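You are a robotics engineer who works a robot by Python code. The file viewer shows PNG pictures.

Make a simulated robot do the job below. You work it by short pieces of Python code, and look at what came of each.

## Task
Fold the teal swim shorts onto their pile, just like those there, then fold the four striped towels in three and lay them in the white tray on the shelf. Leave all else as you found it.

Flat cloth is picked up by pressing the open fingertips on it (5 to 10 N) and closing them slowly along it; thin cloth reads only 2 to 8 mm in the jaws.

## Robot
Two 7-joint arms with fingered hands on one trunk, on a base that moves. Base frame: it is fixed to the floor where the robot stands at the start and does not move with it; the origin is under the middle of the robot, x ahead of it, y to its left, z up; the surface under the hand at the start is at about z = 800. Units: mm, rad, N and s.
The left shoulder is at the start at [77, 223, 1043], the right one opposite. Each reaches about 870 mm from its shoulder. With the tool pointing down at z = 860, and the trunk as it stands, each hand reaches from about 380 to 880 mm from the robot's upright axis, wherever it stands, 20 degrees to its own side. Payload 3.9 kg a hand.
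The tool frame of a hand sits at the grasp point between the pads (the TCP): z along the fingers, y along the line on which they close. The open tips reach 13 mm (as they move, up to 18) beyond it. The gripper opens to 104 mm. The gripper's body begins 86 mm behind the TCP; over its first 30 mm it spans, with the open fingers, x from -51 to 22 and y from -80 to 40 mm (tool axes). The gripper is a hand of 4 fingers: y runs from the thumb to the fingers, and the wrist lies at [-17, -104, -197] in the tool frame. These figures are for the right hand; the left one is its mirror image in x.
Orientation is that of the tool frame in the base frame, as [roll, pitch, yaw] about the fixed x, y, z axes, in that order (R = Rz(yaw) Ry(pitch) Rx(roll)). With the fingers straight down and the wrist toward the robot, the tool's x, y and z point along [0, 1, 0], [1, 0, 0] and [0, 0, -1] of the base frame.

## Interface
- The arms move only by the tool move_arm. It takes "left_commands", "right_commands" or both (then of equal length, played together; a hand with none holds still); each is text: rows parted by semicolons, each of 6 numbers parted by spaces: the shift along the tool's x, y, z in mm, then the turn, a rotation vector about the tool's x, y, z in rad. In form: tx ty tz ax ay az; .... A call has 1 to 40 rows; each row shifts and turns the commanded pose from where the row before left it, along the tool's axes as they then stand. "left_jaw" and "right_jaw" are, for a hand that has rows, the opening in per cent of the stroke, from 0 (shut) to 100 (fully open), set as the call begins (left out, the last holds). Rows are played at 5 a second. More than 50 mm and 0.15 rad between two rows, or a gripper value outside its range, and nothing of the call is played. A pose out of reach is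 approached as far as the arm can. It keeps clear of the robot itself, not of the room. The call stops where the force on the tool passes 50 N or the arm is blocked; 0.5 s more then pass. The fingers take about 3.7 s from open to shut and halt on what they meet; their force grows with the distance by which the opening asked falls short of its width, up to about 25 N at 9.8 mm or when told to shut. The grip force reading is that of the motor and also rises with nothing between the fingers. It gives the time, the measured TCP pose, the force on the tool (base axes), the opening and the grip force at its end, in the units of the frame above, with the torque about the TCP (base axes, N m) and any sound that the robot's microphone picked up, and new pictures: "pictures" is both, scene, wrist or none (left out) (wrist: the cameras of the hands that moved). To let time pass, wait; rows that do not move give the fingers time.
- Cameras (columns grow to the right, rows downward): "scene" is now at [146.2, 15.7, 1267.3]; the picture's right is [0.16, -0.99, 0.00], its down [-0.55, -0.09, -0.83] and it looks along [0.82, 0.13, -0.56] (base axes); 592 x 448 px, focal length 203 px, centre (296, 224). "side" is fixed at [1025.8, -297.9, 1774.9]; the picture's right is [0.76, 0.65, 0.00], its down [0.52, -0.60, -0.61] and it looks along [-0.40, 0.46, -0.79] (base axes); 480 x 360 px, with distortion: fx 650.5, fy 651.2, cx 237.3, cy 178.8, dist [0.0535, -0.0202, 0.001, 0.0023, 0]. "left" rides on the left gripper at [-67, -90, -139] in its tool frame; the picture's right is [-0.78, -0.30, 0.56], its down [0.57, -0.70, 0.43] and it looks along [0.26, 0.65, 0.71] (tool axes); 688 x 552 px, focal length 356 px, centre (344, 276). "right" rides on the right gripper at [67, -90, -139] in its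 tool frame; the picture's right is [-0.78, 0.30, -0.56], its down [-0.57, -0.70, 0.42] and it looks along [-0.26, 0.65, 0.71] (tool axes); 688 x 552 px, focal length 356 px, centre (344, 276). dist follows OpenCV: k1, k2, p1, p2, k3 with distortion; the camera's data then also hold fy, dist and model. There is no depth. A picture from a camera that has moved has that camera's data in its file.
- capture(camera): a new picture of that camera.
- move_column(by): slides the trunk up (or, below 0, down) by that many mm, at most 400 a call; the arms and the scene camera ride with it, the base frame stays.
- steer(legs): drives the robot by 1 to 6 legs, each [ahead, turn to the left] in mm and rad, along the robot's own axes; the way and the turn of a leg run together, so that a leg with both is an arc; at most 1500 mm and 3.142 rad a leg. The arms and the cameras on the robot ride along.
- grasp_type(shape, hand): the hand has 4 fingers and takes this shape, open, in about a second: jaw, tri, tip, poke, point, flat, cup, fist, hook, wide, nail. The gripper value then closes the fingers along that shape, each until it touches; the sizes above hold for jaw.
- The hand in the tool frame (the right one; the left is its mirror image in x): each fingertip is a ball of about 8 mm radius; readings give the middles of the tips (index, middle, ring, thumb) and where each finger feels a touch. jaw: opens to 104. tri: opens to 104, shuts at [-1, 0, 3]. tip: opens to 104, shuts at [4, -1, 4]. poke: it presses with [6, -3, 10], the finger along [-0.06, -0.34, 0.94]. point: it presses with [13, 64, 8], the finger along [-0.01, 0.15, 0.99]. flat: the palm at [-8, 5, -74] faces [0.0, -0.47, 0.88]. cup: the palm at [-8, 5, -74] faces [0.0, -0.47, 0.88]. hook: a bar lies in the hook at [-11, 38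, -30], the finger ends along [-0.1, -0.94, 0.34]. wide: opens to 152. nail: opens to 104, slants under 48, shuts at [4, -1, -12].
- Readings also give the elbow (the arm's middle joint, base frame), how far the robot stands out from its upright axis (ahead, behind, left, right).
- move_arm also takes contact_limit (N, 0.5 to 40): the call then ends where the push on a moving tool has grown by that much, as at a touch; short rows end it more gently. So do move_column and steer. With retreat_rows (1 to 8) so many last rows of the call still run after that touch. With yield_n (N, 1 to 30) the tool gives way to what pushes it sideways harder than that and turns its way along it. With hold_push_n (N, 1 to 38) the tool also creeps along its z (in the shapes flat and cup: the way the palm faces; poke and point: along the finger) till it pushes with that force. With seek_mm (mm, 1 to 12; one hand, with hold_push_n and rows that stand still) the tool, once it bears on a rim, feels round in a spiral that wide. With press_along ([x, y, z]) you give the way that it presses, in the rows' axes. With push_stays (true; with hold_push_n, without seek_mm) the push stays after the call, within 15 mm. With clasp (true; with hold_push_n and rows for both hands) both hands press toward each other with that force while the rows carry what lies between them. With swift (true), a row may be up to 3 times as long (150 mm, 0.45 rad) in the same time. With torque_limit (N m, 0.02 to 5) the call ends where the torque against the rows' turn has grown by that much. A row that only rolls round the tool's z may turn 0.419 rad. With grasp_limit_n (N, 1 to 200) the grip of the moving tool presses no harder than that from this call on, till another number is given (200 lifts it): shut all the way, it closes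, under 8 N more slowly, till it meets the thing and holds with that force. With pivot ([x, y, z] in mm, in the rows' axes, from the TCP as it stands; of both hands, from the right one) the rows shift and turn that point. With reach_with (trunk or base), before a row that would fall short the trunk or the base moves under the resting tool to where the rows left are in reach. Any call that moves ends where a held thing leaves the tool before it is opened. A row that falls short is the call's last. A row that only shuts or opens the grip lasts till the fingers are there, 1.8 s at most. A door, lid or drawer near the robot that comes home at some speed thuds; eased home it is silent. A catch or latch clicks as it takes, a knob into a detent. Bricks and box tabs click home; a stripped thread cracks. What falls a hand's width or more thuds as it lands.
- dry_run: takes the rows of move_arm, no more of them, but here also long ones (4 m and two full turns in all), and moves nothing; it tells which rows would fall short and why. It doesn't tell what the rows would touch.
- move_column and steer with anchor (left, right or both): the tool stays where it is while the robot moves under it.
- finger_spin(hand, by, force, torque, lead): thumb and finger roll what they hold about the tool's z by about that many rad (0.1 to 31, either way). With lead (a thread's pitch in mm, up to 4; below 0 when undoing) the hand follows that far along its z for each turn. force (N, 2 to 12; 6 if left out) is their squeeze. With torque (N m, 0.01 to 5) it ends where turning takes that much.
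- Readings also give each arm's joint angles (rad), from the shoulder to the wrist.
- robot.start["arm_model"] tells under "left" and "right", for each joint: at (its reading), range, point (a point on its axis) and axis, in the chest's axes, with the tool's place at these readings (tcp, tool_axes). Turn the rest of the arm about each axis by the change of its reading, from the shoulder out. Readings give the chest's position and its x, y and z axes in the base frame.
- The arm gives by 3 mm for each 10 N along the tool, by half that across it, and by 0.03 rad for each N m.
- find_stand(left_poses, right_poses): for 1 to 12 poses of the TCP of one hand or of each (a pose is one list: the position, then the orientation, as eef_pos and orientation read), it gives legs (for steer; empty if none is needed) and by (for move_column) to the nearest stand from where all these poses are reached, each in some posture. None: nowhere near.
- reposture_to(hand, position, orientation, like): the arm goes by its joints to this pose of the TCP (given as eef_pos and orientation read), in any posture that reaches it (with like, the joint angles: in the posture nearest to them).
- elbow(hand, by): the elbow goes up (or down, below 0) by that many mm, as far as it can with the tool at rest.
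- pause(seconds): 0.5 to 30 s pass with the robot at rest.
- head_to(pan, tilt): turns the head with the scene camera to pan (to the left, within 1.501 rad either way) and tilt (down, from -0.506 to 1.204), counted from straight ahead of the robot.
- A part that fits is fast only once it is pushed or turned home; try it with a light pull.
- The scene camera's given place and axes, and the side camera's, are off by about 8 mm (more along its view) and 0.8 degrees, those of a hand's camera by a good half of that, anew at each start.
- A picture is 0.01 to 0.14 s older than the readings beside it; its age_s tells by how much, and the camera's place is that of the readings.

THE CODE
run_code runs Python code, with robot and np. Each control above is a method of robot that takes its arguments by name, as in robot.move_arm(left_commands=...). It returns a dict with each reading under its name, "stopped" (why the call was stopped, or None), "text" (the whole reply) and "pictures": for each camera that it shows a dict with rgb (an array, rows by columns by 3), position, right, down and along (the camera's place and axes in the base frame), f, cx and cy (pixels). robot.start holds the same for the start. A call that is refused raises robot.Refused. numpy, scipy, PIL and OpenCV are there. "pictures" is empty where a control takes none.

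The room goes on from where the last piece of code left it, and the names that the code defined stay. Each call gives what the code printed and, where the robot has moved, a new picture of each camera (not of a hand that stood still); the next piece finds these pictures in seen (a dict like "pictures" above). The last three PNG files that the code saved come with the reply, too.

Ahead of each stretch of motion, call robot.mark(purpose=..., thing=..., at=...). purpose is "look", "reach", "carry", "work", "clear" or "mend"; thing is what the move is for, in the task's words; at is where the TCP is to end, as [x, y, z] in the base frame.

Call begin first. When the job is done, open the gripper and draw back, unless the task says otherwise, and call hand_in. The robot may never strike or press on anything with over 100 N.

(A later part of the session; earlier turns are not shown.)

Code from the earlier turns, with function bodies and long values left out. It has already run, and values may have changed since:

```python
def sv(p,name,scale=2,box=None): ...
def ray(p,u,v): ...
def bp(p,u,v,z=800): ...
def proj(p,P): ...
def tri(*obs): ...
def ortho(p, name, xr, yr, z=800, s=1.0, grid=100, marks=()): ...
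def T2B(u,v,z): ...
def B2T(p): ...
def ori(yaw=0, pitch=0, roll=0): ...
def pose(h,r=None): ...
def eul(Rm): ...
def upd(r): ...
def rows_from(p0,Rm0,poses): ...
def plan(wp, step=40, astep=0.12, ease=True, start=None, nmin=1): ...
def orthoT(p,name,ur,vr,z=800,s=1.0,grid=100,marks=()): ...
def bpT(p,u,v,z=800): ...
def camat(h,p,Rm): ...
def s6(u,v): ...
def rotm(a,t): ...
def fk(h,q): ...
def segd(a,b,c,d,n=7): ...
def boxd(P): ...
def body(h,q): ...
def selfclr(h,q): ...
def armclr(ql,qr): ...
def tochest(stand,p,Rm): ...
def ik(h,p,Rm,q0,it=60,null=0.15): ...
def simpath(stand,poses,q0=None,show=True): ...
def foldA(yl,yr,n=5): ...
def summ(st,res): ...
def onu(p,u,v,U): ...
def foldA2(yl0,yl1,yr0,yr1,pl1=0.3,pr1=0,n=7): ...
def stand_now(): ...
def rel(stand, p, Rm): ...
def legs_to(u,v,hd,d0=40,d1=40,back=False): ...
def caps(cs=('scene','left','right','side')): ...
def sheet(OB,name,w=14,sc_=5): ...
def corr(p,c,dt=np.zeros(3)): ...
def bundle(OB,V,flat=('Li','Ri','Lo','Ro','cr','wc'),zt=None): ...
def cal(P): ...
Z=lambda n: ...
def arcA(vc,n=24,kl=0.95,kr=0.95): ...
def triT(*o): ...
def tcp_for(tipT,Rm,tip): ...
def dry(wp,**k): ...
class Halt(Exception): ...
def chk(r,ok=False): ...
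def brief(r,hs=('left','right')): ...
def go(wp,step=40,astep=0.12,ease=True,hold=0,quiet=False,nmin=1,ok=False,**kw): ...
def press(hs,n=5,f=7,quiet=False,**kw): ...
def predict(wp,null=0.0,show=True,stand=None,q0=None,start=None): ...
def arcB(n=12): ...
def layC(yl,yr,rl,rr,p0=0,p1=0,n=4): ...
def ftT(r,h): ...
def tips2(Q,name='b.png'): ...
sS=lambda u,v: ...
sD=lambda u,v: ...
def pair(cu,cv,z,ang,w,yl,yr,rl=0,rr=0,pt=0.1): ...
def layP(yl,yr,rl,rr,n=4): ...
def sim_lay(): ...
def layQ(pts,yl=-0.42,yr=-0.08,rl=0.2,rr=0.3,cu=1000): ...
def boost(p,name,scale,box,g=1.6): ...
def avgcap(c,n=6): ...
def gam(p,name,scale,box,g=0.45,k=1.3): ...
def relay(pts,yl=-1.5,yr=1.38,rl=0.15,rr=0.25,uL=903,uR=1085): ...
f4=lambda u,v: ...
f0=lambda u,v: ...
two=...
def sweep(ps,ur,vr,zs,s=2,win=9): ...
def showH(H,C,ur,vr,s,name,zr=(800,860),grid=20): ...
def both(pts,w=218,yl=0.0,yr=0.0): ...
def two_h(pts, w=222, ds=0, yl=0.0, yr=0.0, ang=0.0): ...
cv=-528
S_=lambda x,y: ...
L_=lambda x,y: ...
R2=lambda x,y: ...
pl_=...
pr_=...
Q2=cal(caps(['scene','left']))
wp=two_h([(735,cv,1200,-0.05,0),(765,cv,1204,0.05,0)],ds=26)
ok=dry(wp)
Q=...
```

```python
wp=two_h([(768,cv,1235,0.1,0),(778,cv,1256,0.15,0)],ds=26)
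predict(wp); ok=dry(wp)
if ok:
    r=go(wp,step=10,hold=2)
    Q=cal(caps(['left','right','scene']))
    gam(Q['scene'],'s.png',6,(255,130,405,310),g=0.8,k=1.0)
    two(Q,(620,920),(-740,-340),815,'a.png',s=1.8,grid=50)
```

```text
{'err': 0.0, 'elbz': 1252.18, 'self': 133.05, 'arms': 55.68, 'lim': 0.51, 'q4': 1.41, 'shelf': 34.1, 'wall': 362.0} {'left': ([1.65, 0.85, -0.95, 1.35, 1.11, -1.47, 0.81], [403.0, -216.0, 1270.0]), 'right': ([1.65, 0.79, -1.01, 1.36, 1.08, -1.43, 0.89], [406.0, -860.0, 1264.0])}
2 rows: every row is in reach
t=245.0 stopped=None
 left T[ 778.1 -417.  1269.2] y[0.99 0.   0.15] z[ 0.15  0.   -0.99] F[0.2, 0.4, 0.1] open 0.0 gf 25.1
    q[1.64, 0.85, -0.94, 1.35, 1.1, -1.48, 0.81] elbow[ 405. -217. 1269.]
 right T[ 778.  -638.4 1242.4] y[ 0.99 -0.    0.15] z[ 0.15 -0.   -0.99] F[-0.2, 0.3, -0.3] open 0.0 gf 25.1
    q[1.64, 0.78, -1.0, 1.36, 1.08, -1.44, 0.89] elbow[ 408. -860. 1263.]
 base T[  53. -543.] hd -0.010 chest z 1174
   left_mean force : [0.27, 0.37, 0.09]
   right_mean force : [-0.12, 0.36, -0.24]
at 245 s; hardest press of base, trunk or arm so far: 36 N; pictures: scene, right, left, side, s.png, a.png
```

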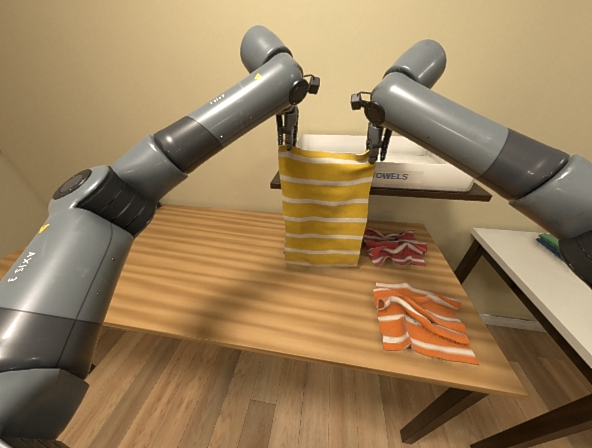

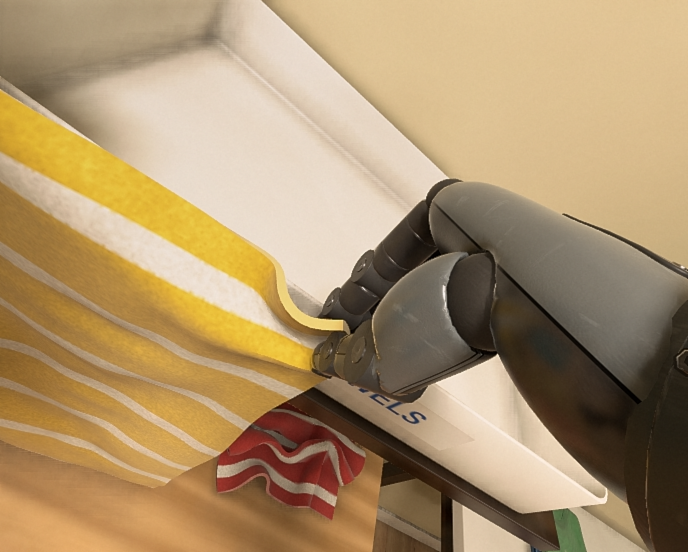

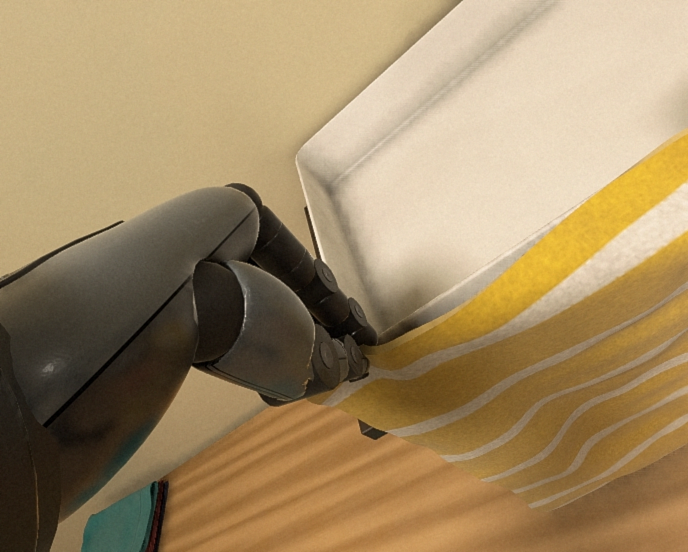

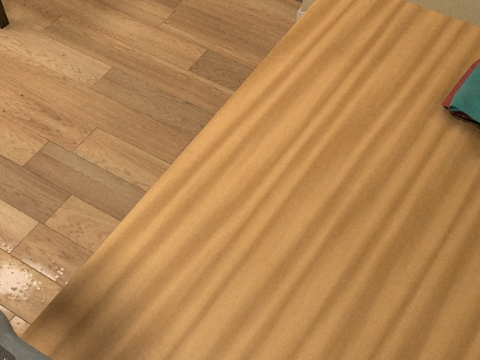

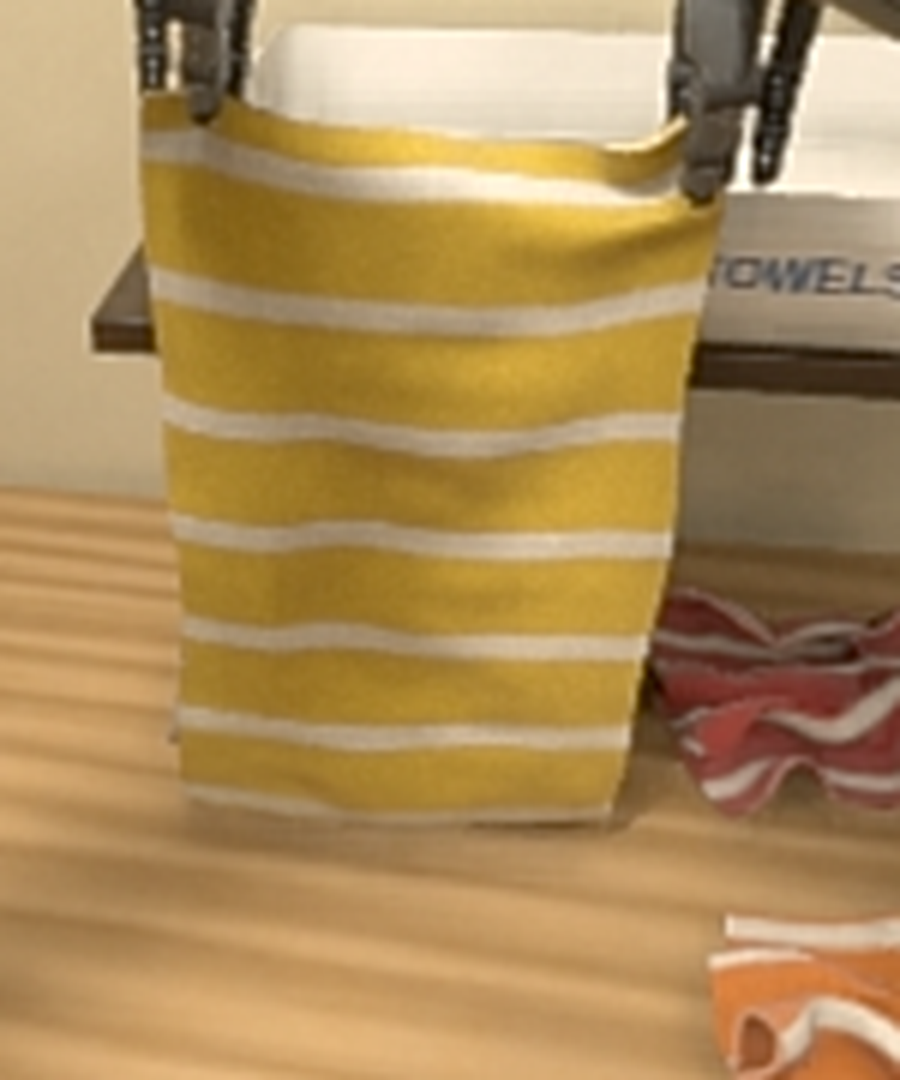

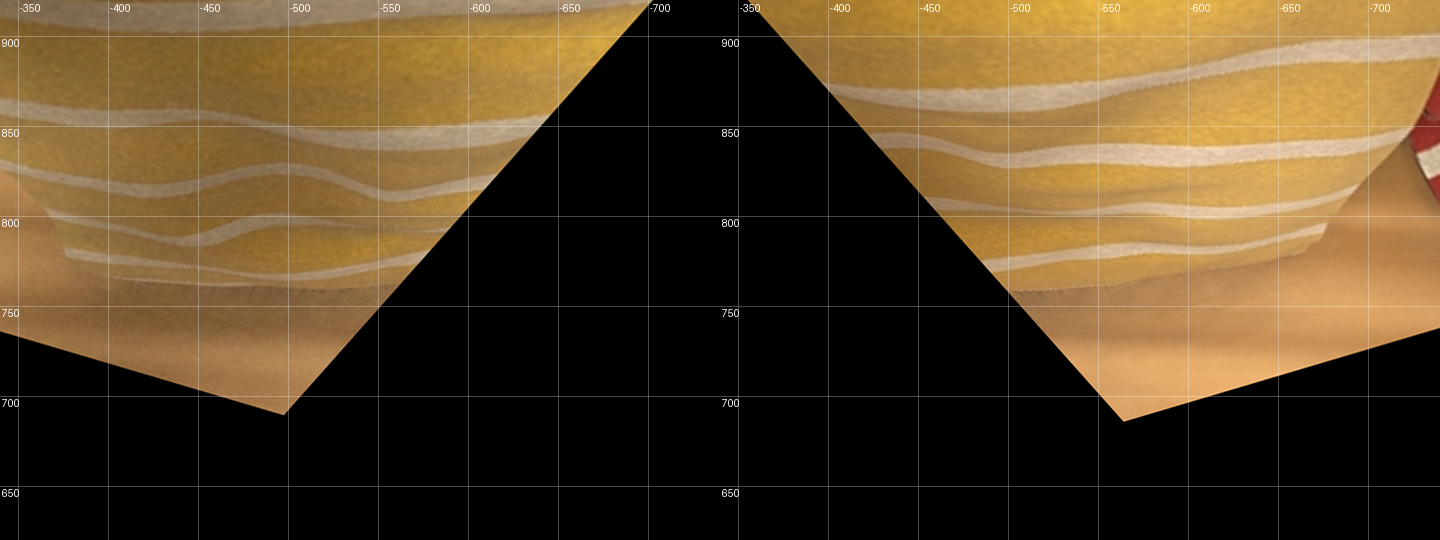

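```python
wp=two_h([(773,cv,1236,0.12,0),(742,cv,1214,0.08,0),(695,cv,1172,0.03,0),(600,cv,1075,-0.05,0),(512,cv,985,-0.15,0)],ds=26)
predict(wp); ok=dry(wp)
if ok:
    r=go(wp,step=28)
    Q=cal(caps(['left','right','scene']))
    two(Q,(440,860),(-740,-340),806,'a.png',s=1.8,grid=50)
```

```text
{'err': 15.06, 'elbz': 1156.81, 'self': 135.35, 'arms': 55.68, 'lim': 0.44, 'q4': 2.48, 'shelf': 39.14, 'wall': 366.4} {'left': ([0.97, 1.31, -0.92, 2.48, 1.05, -1.51, 1.41], [298.0, -79.0, 1172.0]), 'right': ([1.05, 1.17, -1.08, 2.46, 0.94, -1.53, 1.49], [323.0, -987.0, 1157.0])}
11 rows: every row is in reach
t=252.0 stopped=None
 left T[ 511.3 -416.7  998.3] y[ 0.99 -0.   -0.15] z[-0.15  0.   -0.99] F[0.8, 0.2, 0.1] open 0.0 gf 24.7
    q[0.93, 1.29, -0.88, 2.51, 1.04, -1.53, 1.4] elbow[ 297.  -79. 1164.]
 right T[ 512.6 -639.7  972. ] y[ 0.99 -0.   -0.15] z[-0.15 -0.   -0.99] F[0.2, 0.5, -0.2] open 0.0 gf 25.1
    q[1.06, 1.18, -1.1, 2.46, 0.94, -1.52, 1.5] elbow[ 325. -988. 1162.]
 base T[  53. -543.] hd -0.010 chest z 1175
at 252 s; hardest press of base, trunk or arm so far: 36 N; pictures: scene, right, left, side, a.png
```

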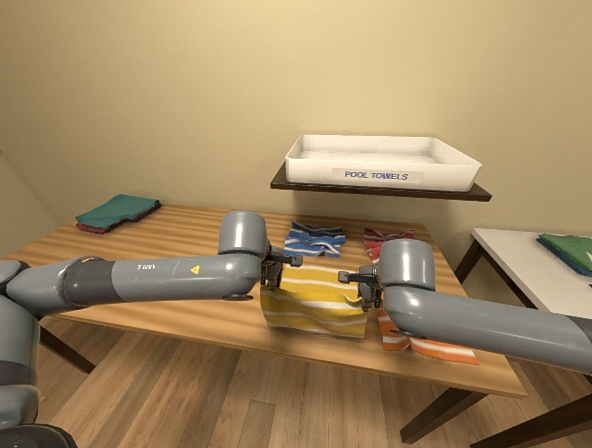

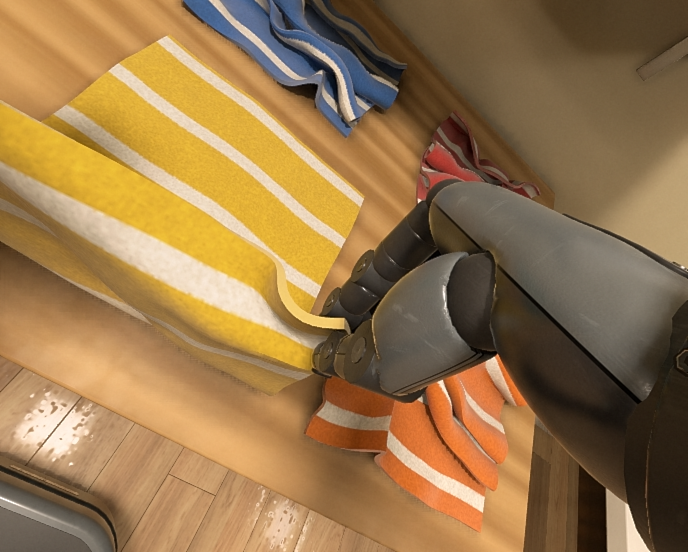

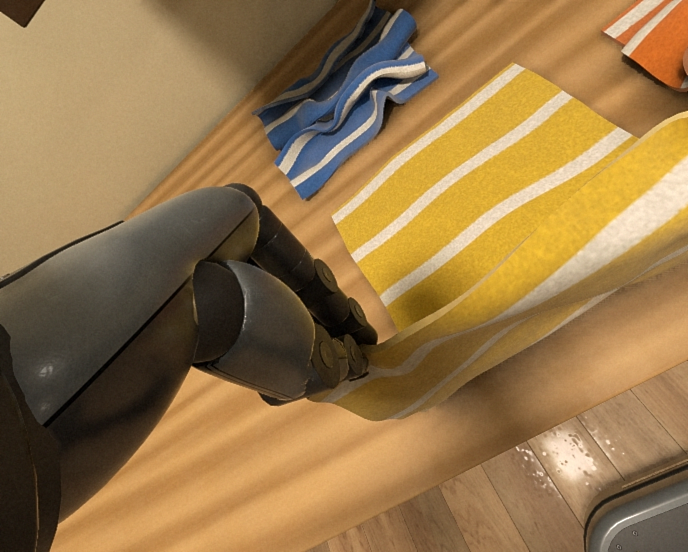

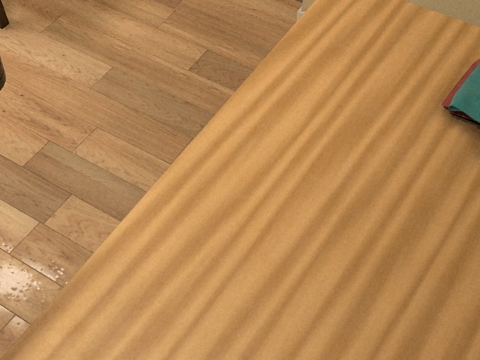

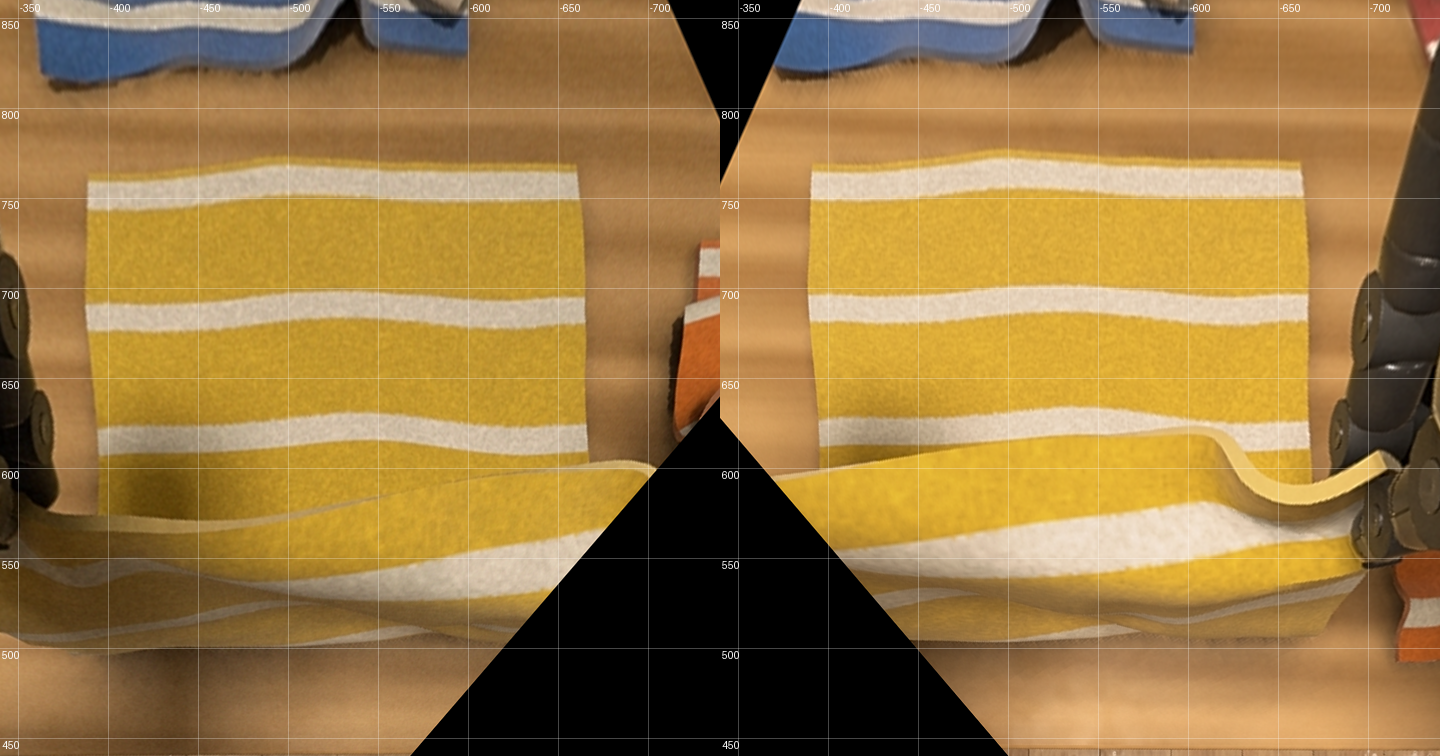

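```python
cv=-528
wp=two_h([(492,cv,955,-0.25,0),(492,cv,927,-0.3,0.15),(528,cv,905,-0.4,0.6),(562,cv,872,-0.5,1.05),(581,cv,845,-0.55,1.4),(578,cv,832,-0.55,1.52)],ds=26)
predict(wp); ok=dry(wp,step=22)
if ok:
    robot.mark(purpose='work',thing='yellow striped towel',at=wp['left'][-1][0].tolist())
    r=go(wp,step=22)
    Q=cal(caps(['left','right','scene']))
    two(Q,(420,800),(-720,-340),812,'a.png',s=1.8,grid=50)
```

```text
{'err': 22.05, 'elbz': 1086.03, 'self': 157.92, 'arms': 55.59, 'lim': 0.45, 'q4': 2.48, 'shelf': 141.28, 'wall': 515.59} {'left': ([0.92, 0.88, -1.09, 1.78, 1.14, -1.45, 1.05], [356.0, -153.0, 1086.0]), 'right': ([1.03, 0.87, -1.24, 1.85, 1.17, -1.39, 1.18], [363.0, -930.0, 1105.0])}
11 rows: every row is in reach
t=255.5 stopped=None
 left T[ 590.6 -418.4  832.1] y[ 0.85  0.   -0.52] z[-0.52 -0.   -0.85] F[1.2, 0.0, 0.3] open 0.0 gf 24.8
    q[0.86, 0.83, -1.0, 1.77, 1.08, -1.5, 1.02] elbow[ 350. -158. 1067.]
 right T[ 564.9 -639.   831.1] y[ 0.85  0.   -0.52] z[-0.52  0.   -0.85] F[0.4, 0.3, -0.2] open 0.0 gf 25.1
    q[1.02, 0.87, -1.24, 1.86, 1.16, -1.39, 1.18] elbow[ 364. -931. 1104.]
 base T[  53. -543.] hd -0.010 chest z 1175
at 256 s; hardest press of base, trunk or arm so far: 36 N; pictures: scene, right, left, side, a.png
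```

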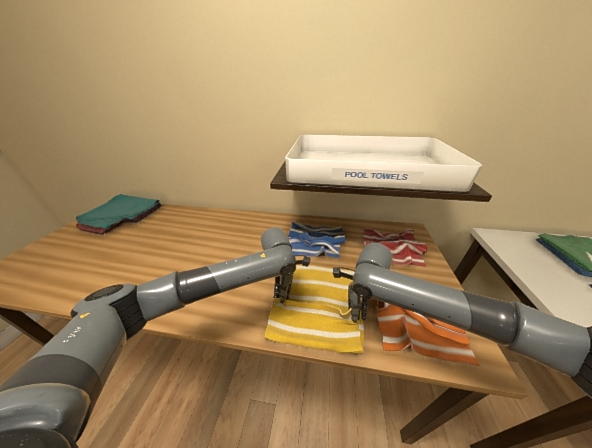

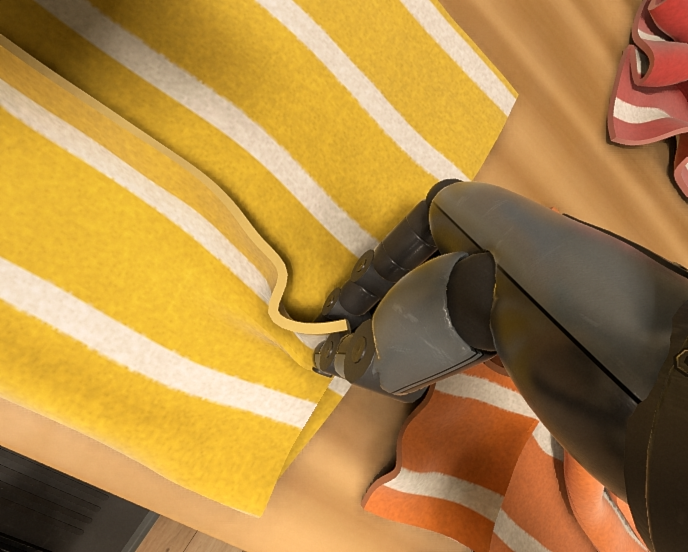

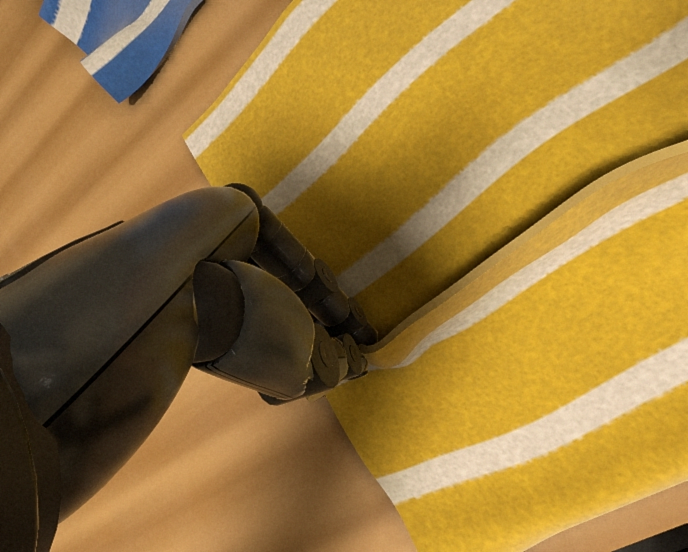

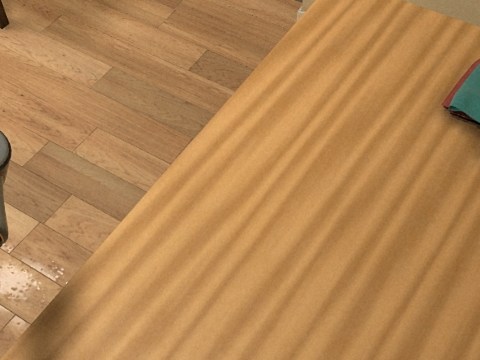

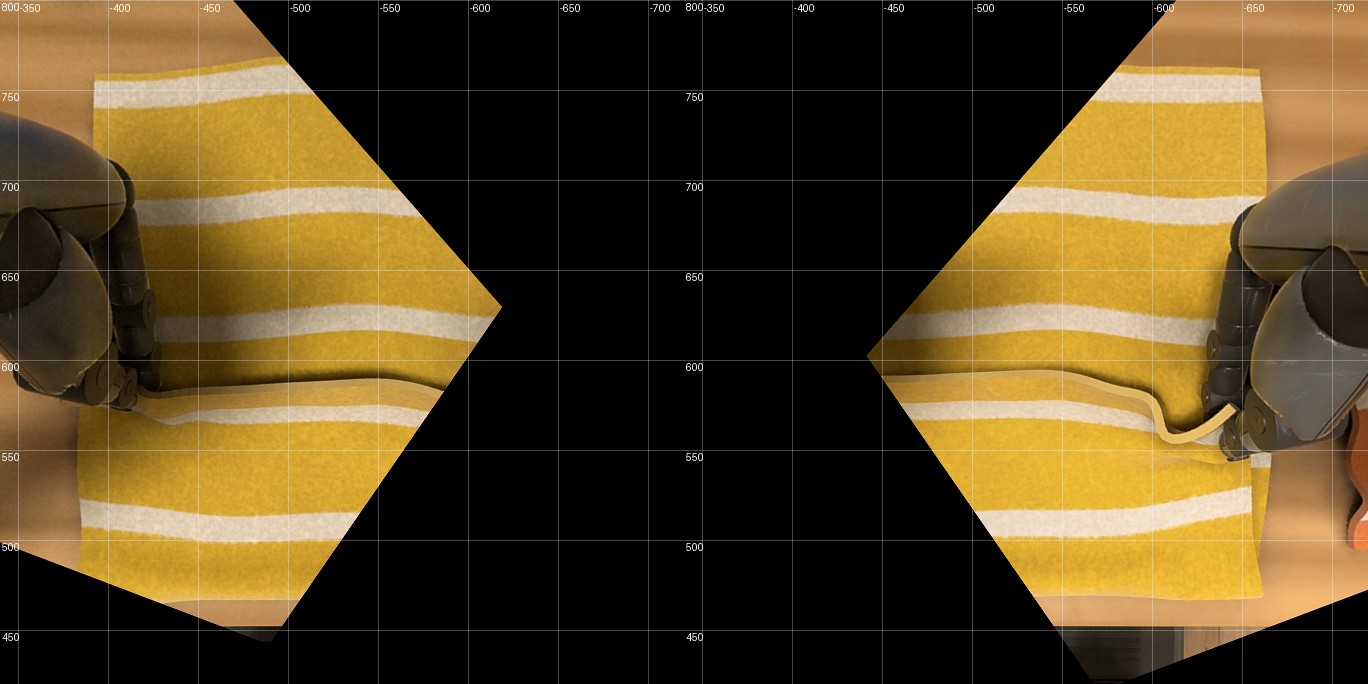

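```python
cv=-535
r=go(two_h([(583,cv,833,-0.55,1.52)],ds=26),step=10,quiet=True)
robot.mark(purpose='reach',thing='yellow striped towel (far end)',at=T2B(751,-527,832).tolist())
r=go(two_h([(583,cv,836,-0.55,1.52)],ds=26),nmin=3,left_jaw=20,right_jaw=20,quiet=True)
wp=two_h([(625,cv,839,-0.55,1.52)],ds=10)
wp2=two_h([(690,-530,858,-0.3,0),(750,-527,838,-0.06,0)],w=217)
wp={h:wp[h]+wp2[h] for h in wp}
predict(wp)
r=go(wp,step=22,left_jaw=35,right_jaw=35)
Q=cal(caps(['left','right','scene']))
two(Q,(560,840),(-720,-340),806,'a.png',s=1.8,grid=20)
gam(Q['scene'],'s.png',6,(240,230,400,370),g=0.8,k=1.0)
```

```text
{'err': 0.0, 'elbz': 1064.93, 'self': 136.86, 'arms': 46.47, 'lim': 0.5, 'q4': 1.75, 'shelf': 97.61, 'wall': 390.0} {'left': ([0.94, 0.7, -1.08, 1.44, 0.67, -1.09, 1.01], [374.0, -196.0, 1065.0]), 'right': ([1.11, 0.67, -1.3, 1.4, 0.76, -1.03, 1.15], [392.0, -875.0, 1097.0])}
t=260.1 stopped=None
 left T[ 750.5 -419.3  838.1] y[ 1.   -0.01 -0.06] z[-0.06 -0.   -1.  ] F[0.2, 0.3, 0.3] open 35.7 gf 0.0
    q[0.94, 0.7, -1.08, 1.44, 0.67, -1.09, 1.01] elbow[ 373. -196. 1065.]
 right T[ 749.9 -635.2  837.6] y[ 1.    0.   -0.06] z[-0.06 -0.   -1.  ] F[0.3, 0.4, 0.0] open 35.7 gf 0.0
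    q[1.1, 0.67, -1.29, 1.4, 0.75, -1.04, 1.15] elbow[ 393. -877. 1095.]
 base T[  53. -543.] hd -0.010 chest z 1175
at 260 s; hardest press of base, trunk or arm so far: 36 N; pictures: scene, right, left, side, a.png, s.png
```

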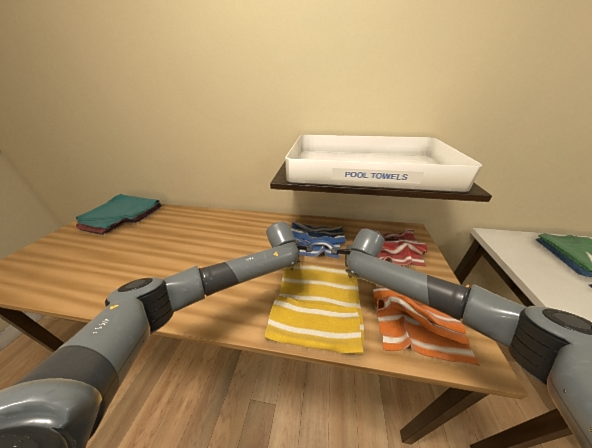

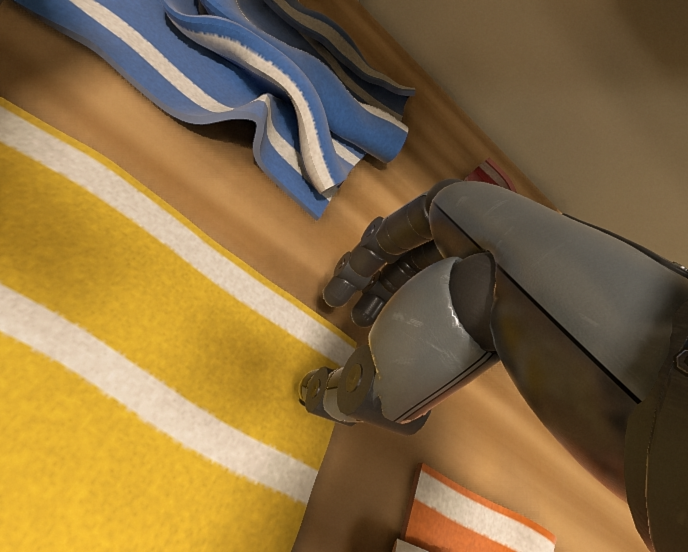

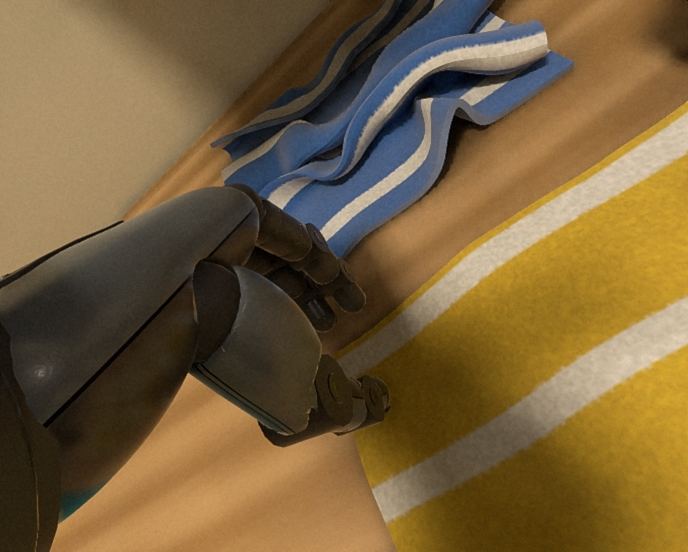

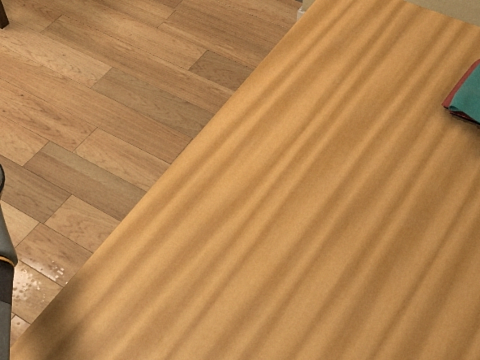

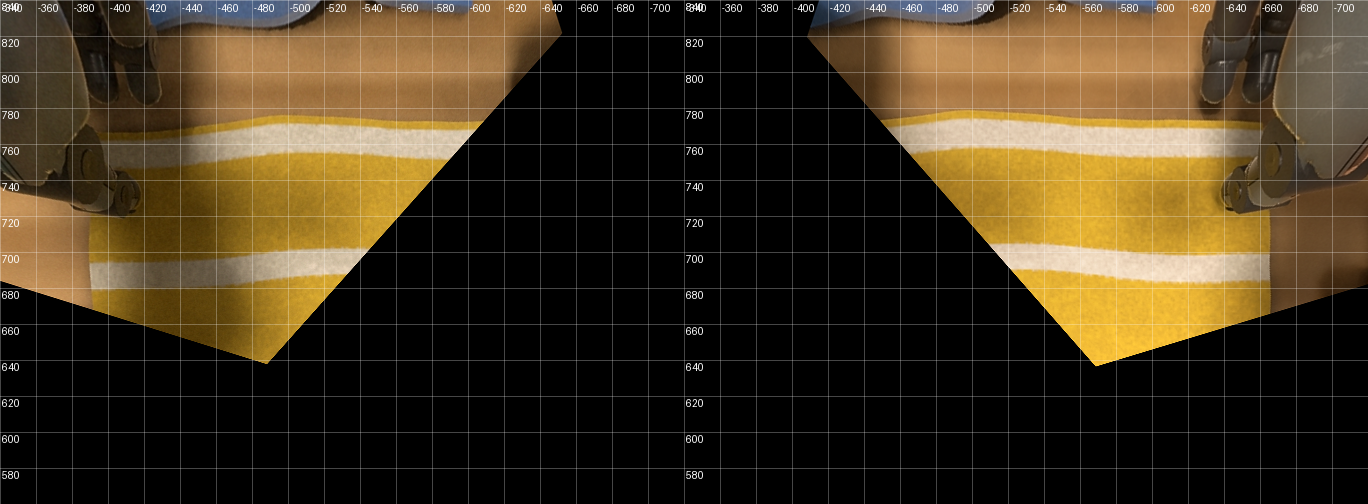

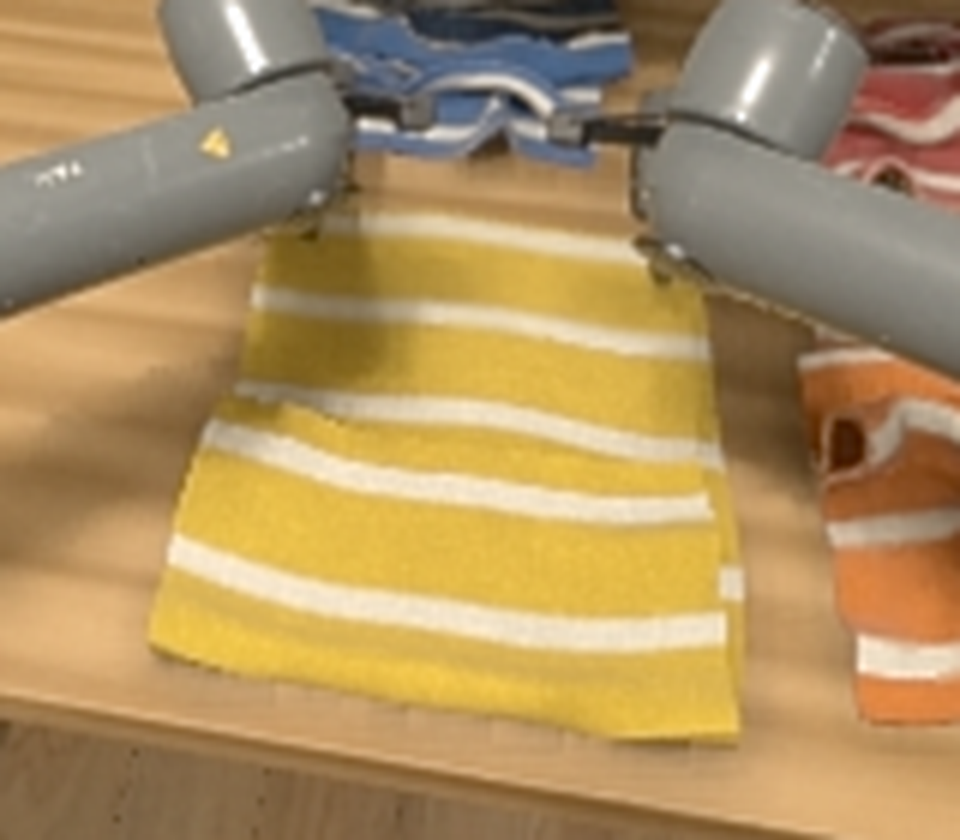

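```python
R=ori(0,-0.06)
r=go({'left':[(T2B(751,-419,823),R)],'right':[(T2B(756,-636,823),R)]},step=10,quiet=True)
HS=['left','right']
r=press(HS,5,7)
robot.mark(purpose='work',thing='yellow striped towel',at=T2B(500,-527,840).tolist())
r=press(HS,8,7,left_jaw=0,right_jaw=0)
Q=cal(caps(['left','right','scene'])); tips2(Q,'b.png')
```

```text
t=262.3 stopped=None
 left T[ 750.8 -418.6  815.9] y[ 1.    0.   -0.05] z[-0.05 -0.   -1.  ] F[1.1, 1.2, 5.5] open 36.1 gf 0.1
    q[0.91, 0.67, -1.09, 1.39, 0.63, -1.04, 1.03] elbow[ 371. -202. 1055.]
 right T[ 756.  -636.9  815.6] y[ 1.    0.   -0.05] z[-0.05 -0.   -1.  ] F[1.2, -1.1, 7.7] open 36.3 gf 0.0
    q[1.08, 0.63, -1.3, 1.32, 0.72, -0.99, 1.14] elbow[ 392. -867. 1084.]
 base T[  53. -543.] hd -0.010 chest z 1176
   left_mean force : [0.91, 0.74, 2.45]
   left_touch : [[-14.4, 27.1, 13.7], None, None, None]
   right_mean force : [0.52, -0.16, 2.43]
   right_touch : [[13.4, 27.2, 12.0], None, None, None]
t=265.9 stopped=None
 left T[ 749.7 -419.4  814.8] y[ 1.    0.   -0.06] z[-0.06  0.   -1.  ] F[-1.3, 0.3, 7.4] open 0.0 gf 25.0
    q[0.92, 0.67, -1.09, 1.38, 0.64, -1.05, 1.02] elbow[ 373. -203. 1055.]
 right T[ 754.9 -635.9  815.5] y[ 1.    0.   -0.06] z[-0.06 -0.   -1.  ] F[-0.3, 0.9, 6.6] open 0.0 gf 25.1
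    q[1.08, 0.62, -1.3, 1.32, 0.73, -0.99, 1.14] elbow[ 393. -866. 1084.]
 base T[  53. -543.] hd -0.008 chest z 1175
   left_mean force : [-0.6, -0.18, 6.7]
   left_touch : [None, [8.7, 1.5, 13.1], None, None]
   right_mean force : [-0.22, 0.81, 6.85]
   right_touch : [None, [-11.1, 1.9, 14.1], None, None]
at 266 s; hardest press of base, trunk or arm so far: 36 N; pictures: scene, right, left, side, b.png
```

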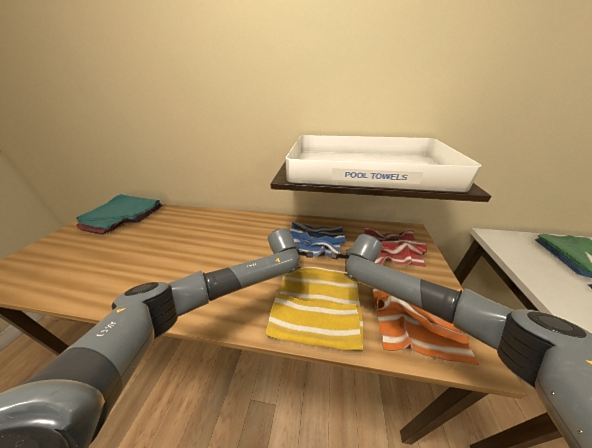

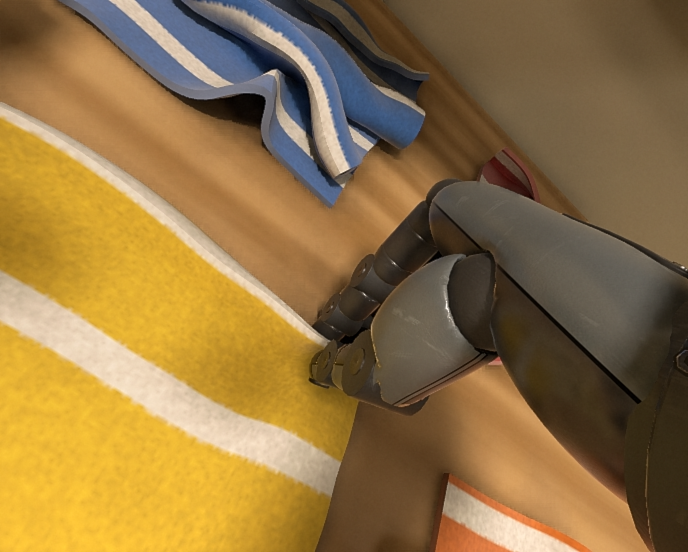

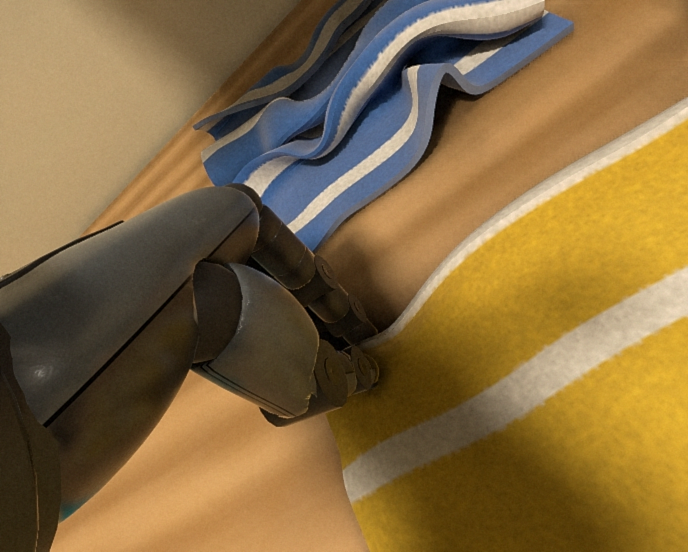

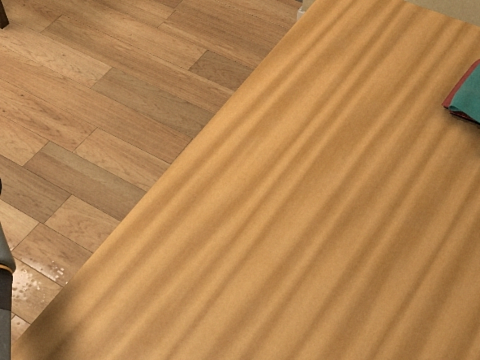

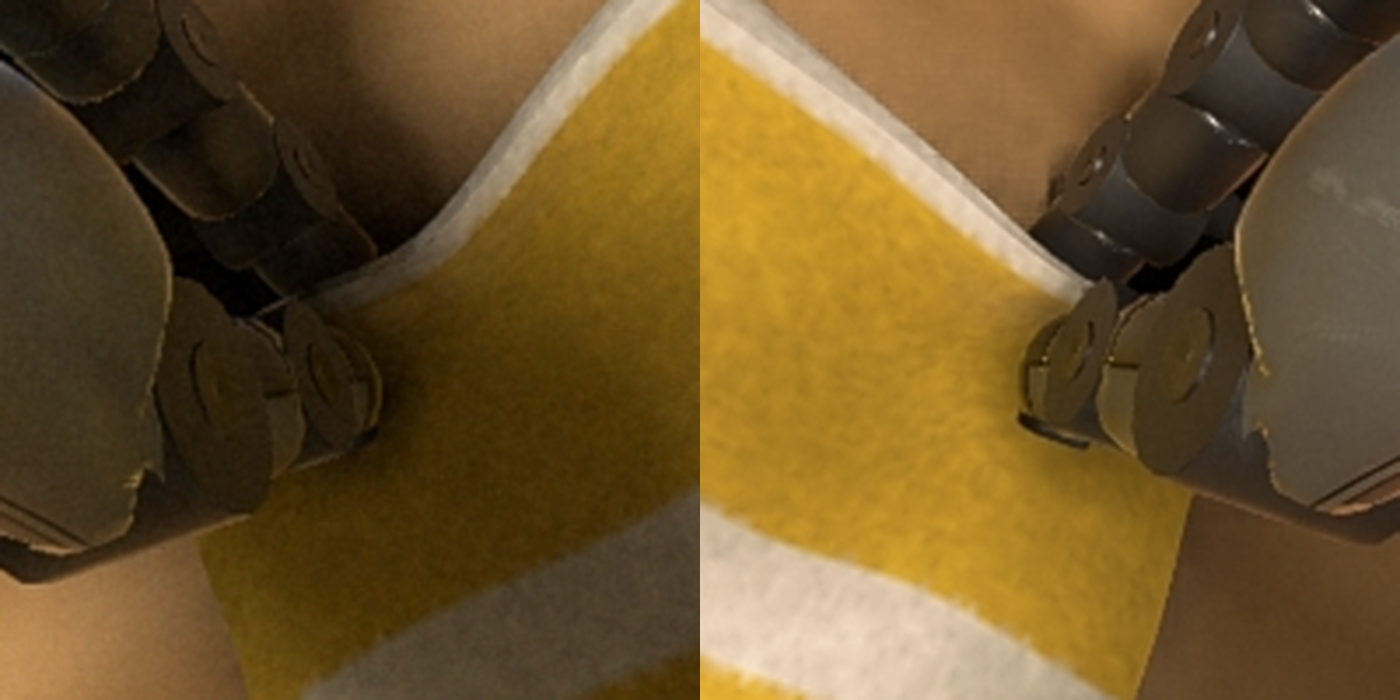

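```python
cv=-528
wp=two_h([(746,cv,843,-0.05,0),(705,cv,895,0.05,0),(630,cv,925,0.2,0),(560,cv,907,0.35,0),(518,cv,870,0.5,0),(504,cv,843,0.55,0)],w=218)
predict(wp); ok=dry(wp,step=24)
if ok:
    r=go(wp,step=24)
    Q=cal(caps(['left','right','scene']))
    two(Q,(420,720),(-720,-340),818,'a.png',s=1.8,grid=20)
    gam(Q['scene'],'s.png',6,(240,250,400,390),g=0.8,k=1.0)
```

```text
{'err': 0.0, 'elbz': 1022.73, 'self': 88.05, 'arms': 47.46, 'lim': 0.59, 'q4': 2.37, 'shelf': 107.73, 'wall': 390.6} {'left': ([0.26, 1.07, -1.27, 2.26, -0.73, -1.25, 1.77], [199.0, -84.0, 1023.0]), 'right': ([0.59, 1.01, -1.58, 2.23, -0.63, -1.42, 1.88], [264.0, -985.0, 1039.0])}
15 rows: every row is in reach
t=269.4 stopped=None
 left T[ 504.8 -418.   838. ] y[ 0.85 -0.    0.52] z[ 0.52  0.   -0.85] F[-0.1, 0.4, 0.8] open 0.0 gf 24.8
    q[0.24, 1.07, -1.26, 2.24, -0.74, -1.23, 1.76] elbow[ 195.  -86. 1020.]
 right T[ 504.  -637.   838.1] y[ 0.86 -0.01  0.51] z[ 0.51 -0.01 -0.86] F[0.0, 0.4, 0.4] open 0.0 gf 25.3
    q[0.59, 1.0, -1.58, 2.22, -0.62, -1.43, 1.88] elbow[ 266. -983. 1036.]
 base T[  53. -543.] hd -0.010 chest z 1175
at 269 s; hardest press of base, trunk or arm so far: 36 N; pictures: scene, right, left, side, a.png, s.png
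```

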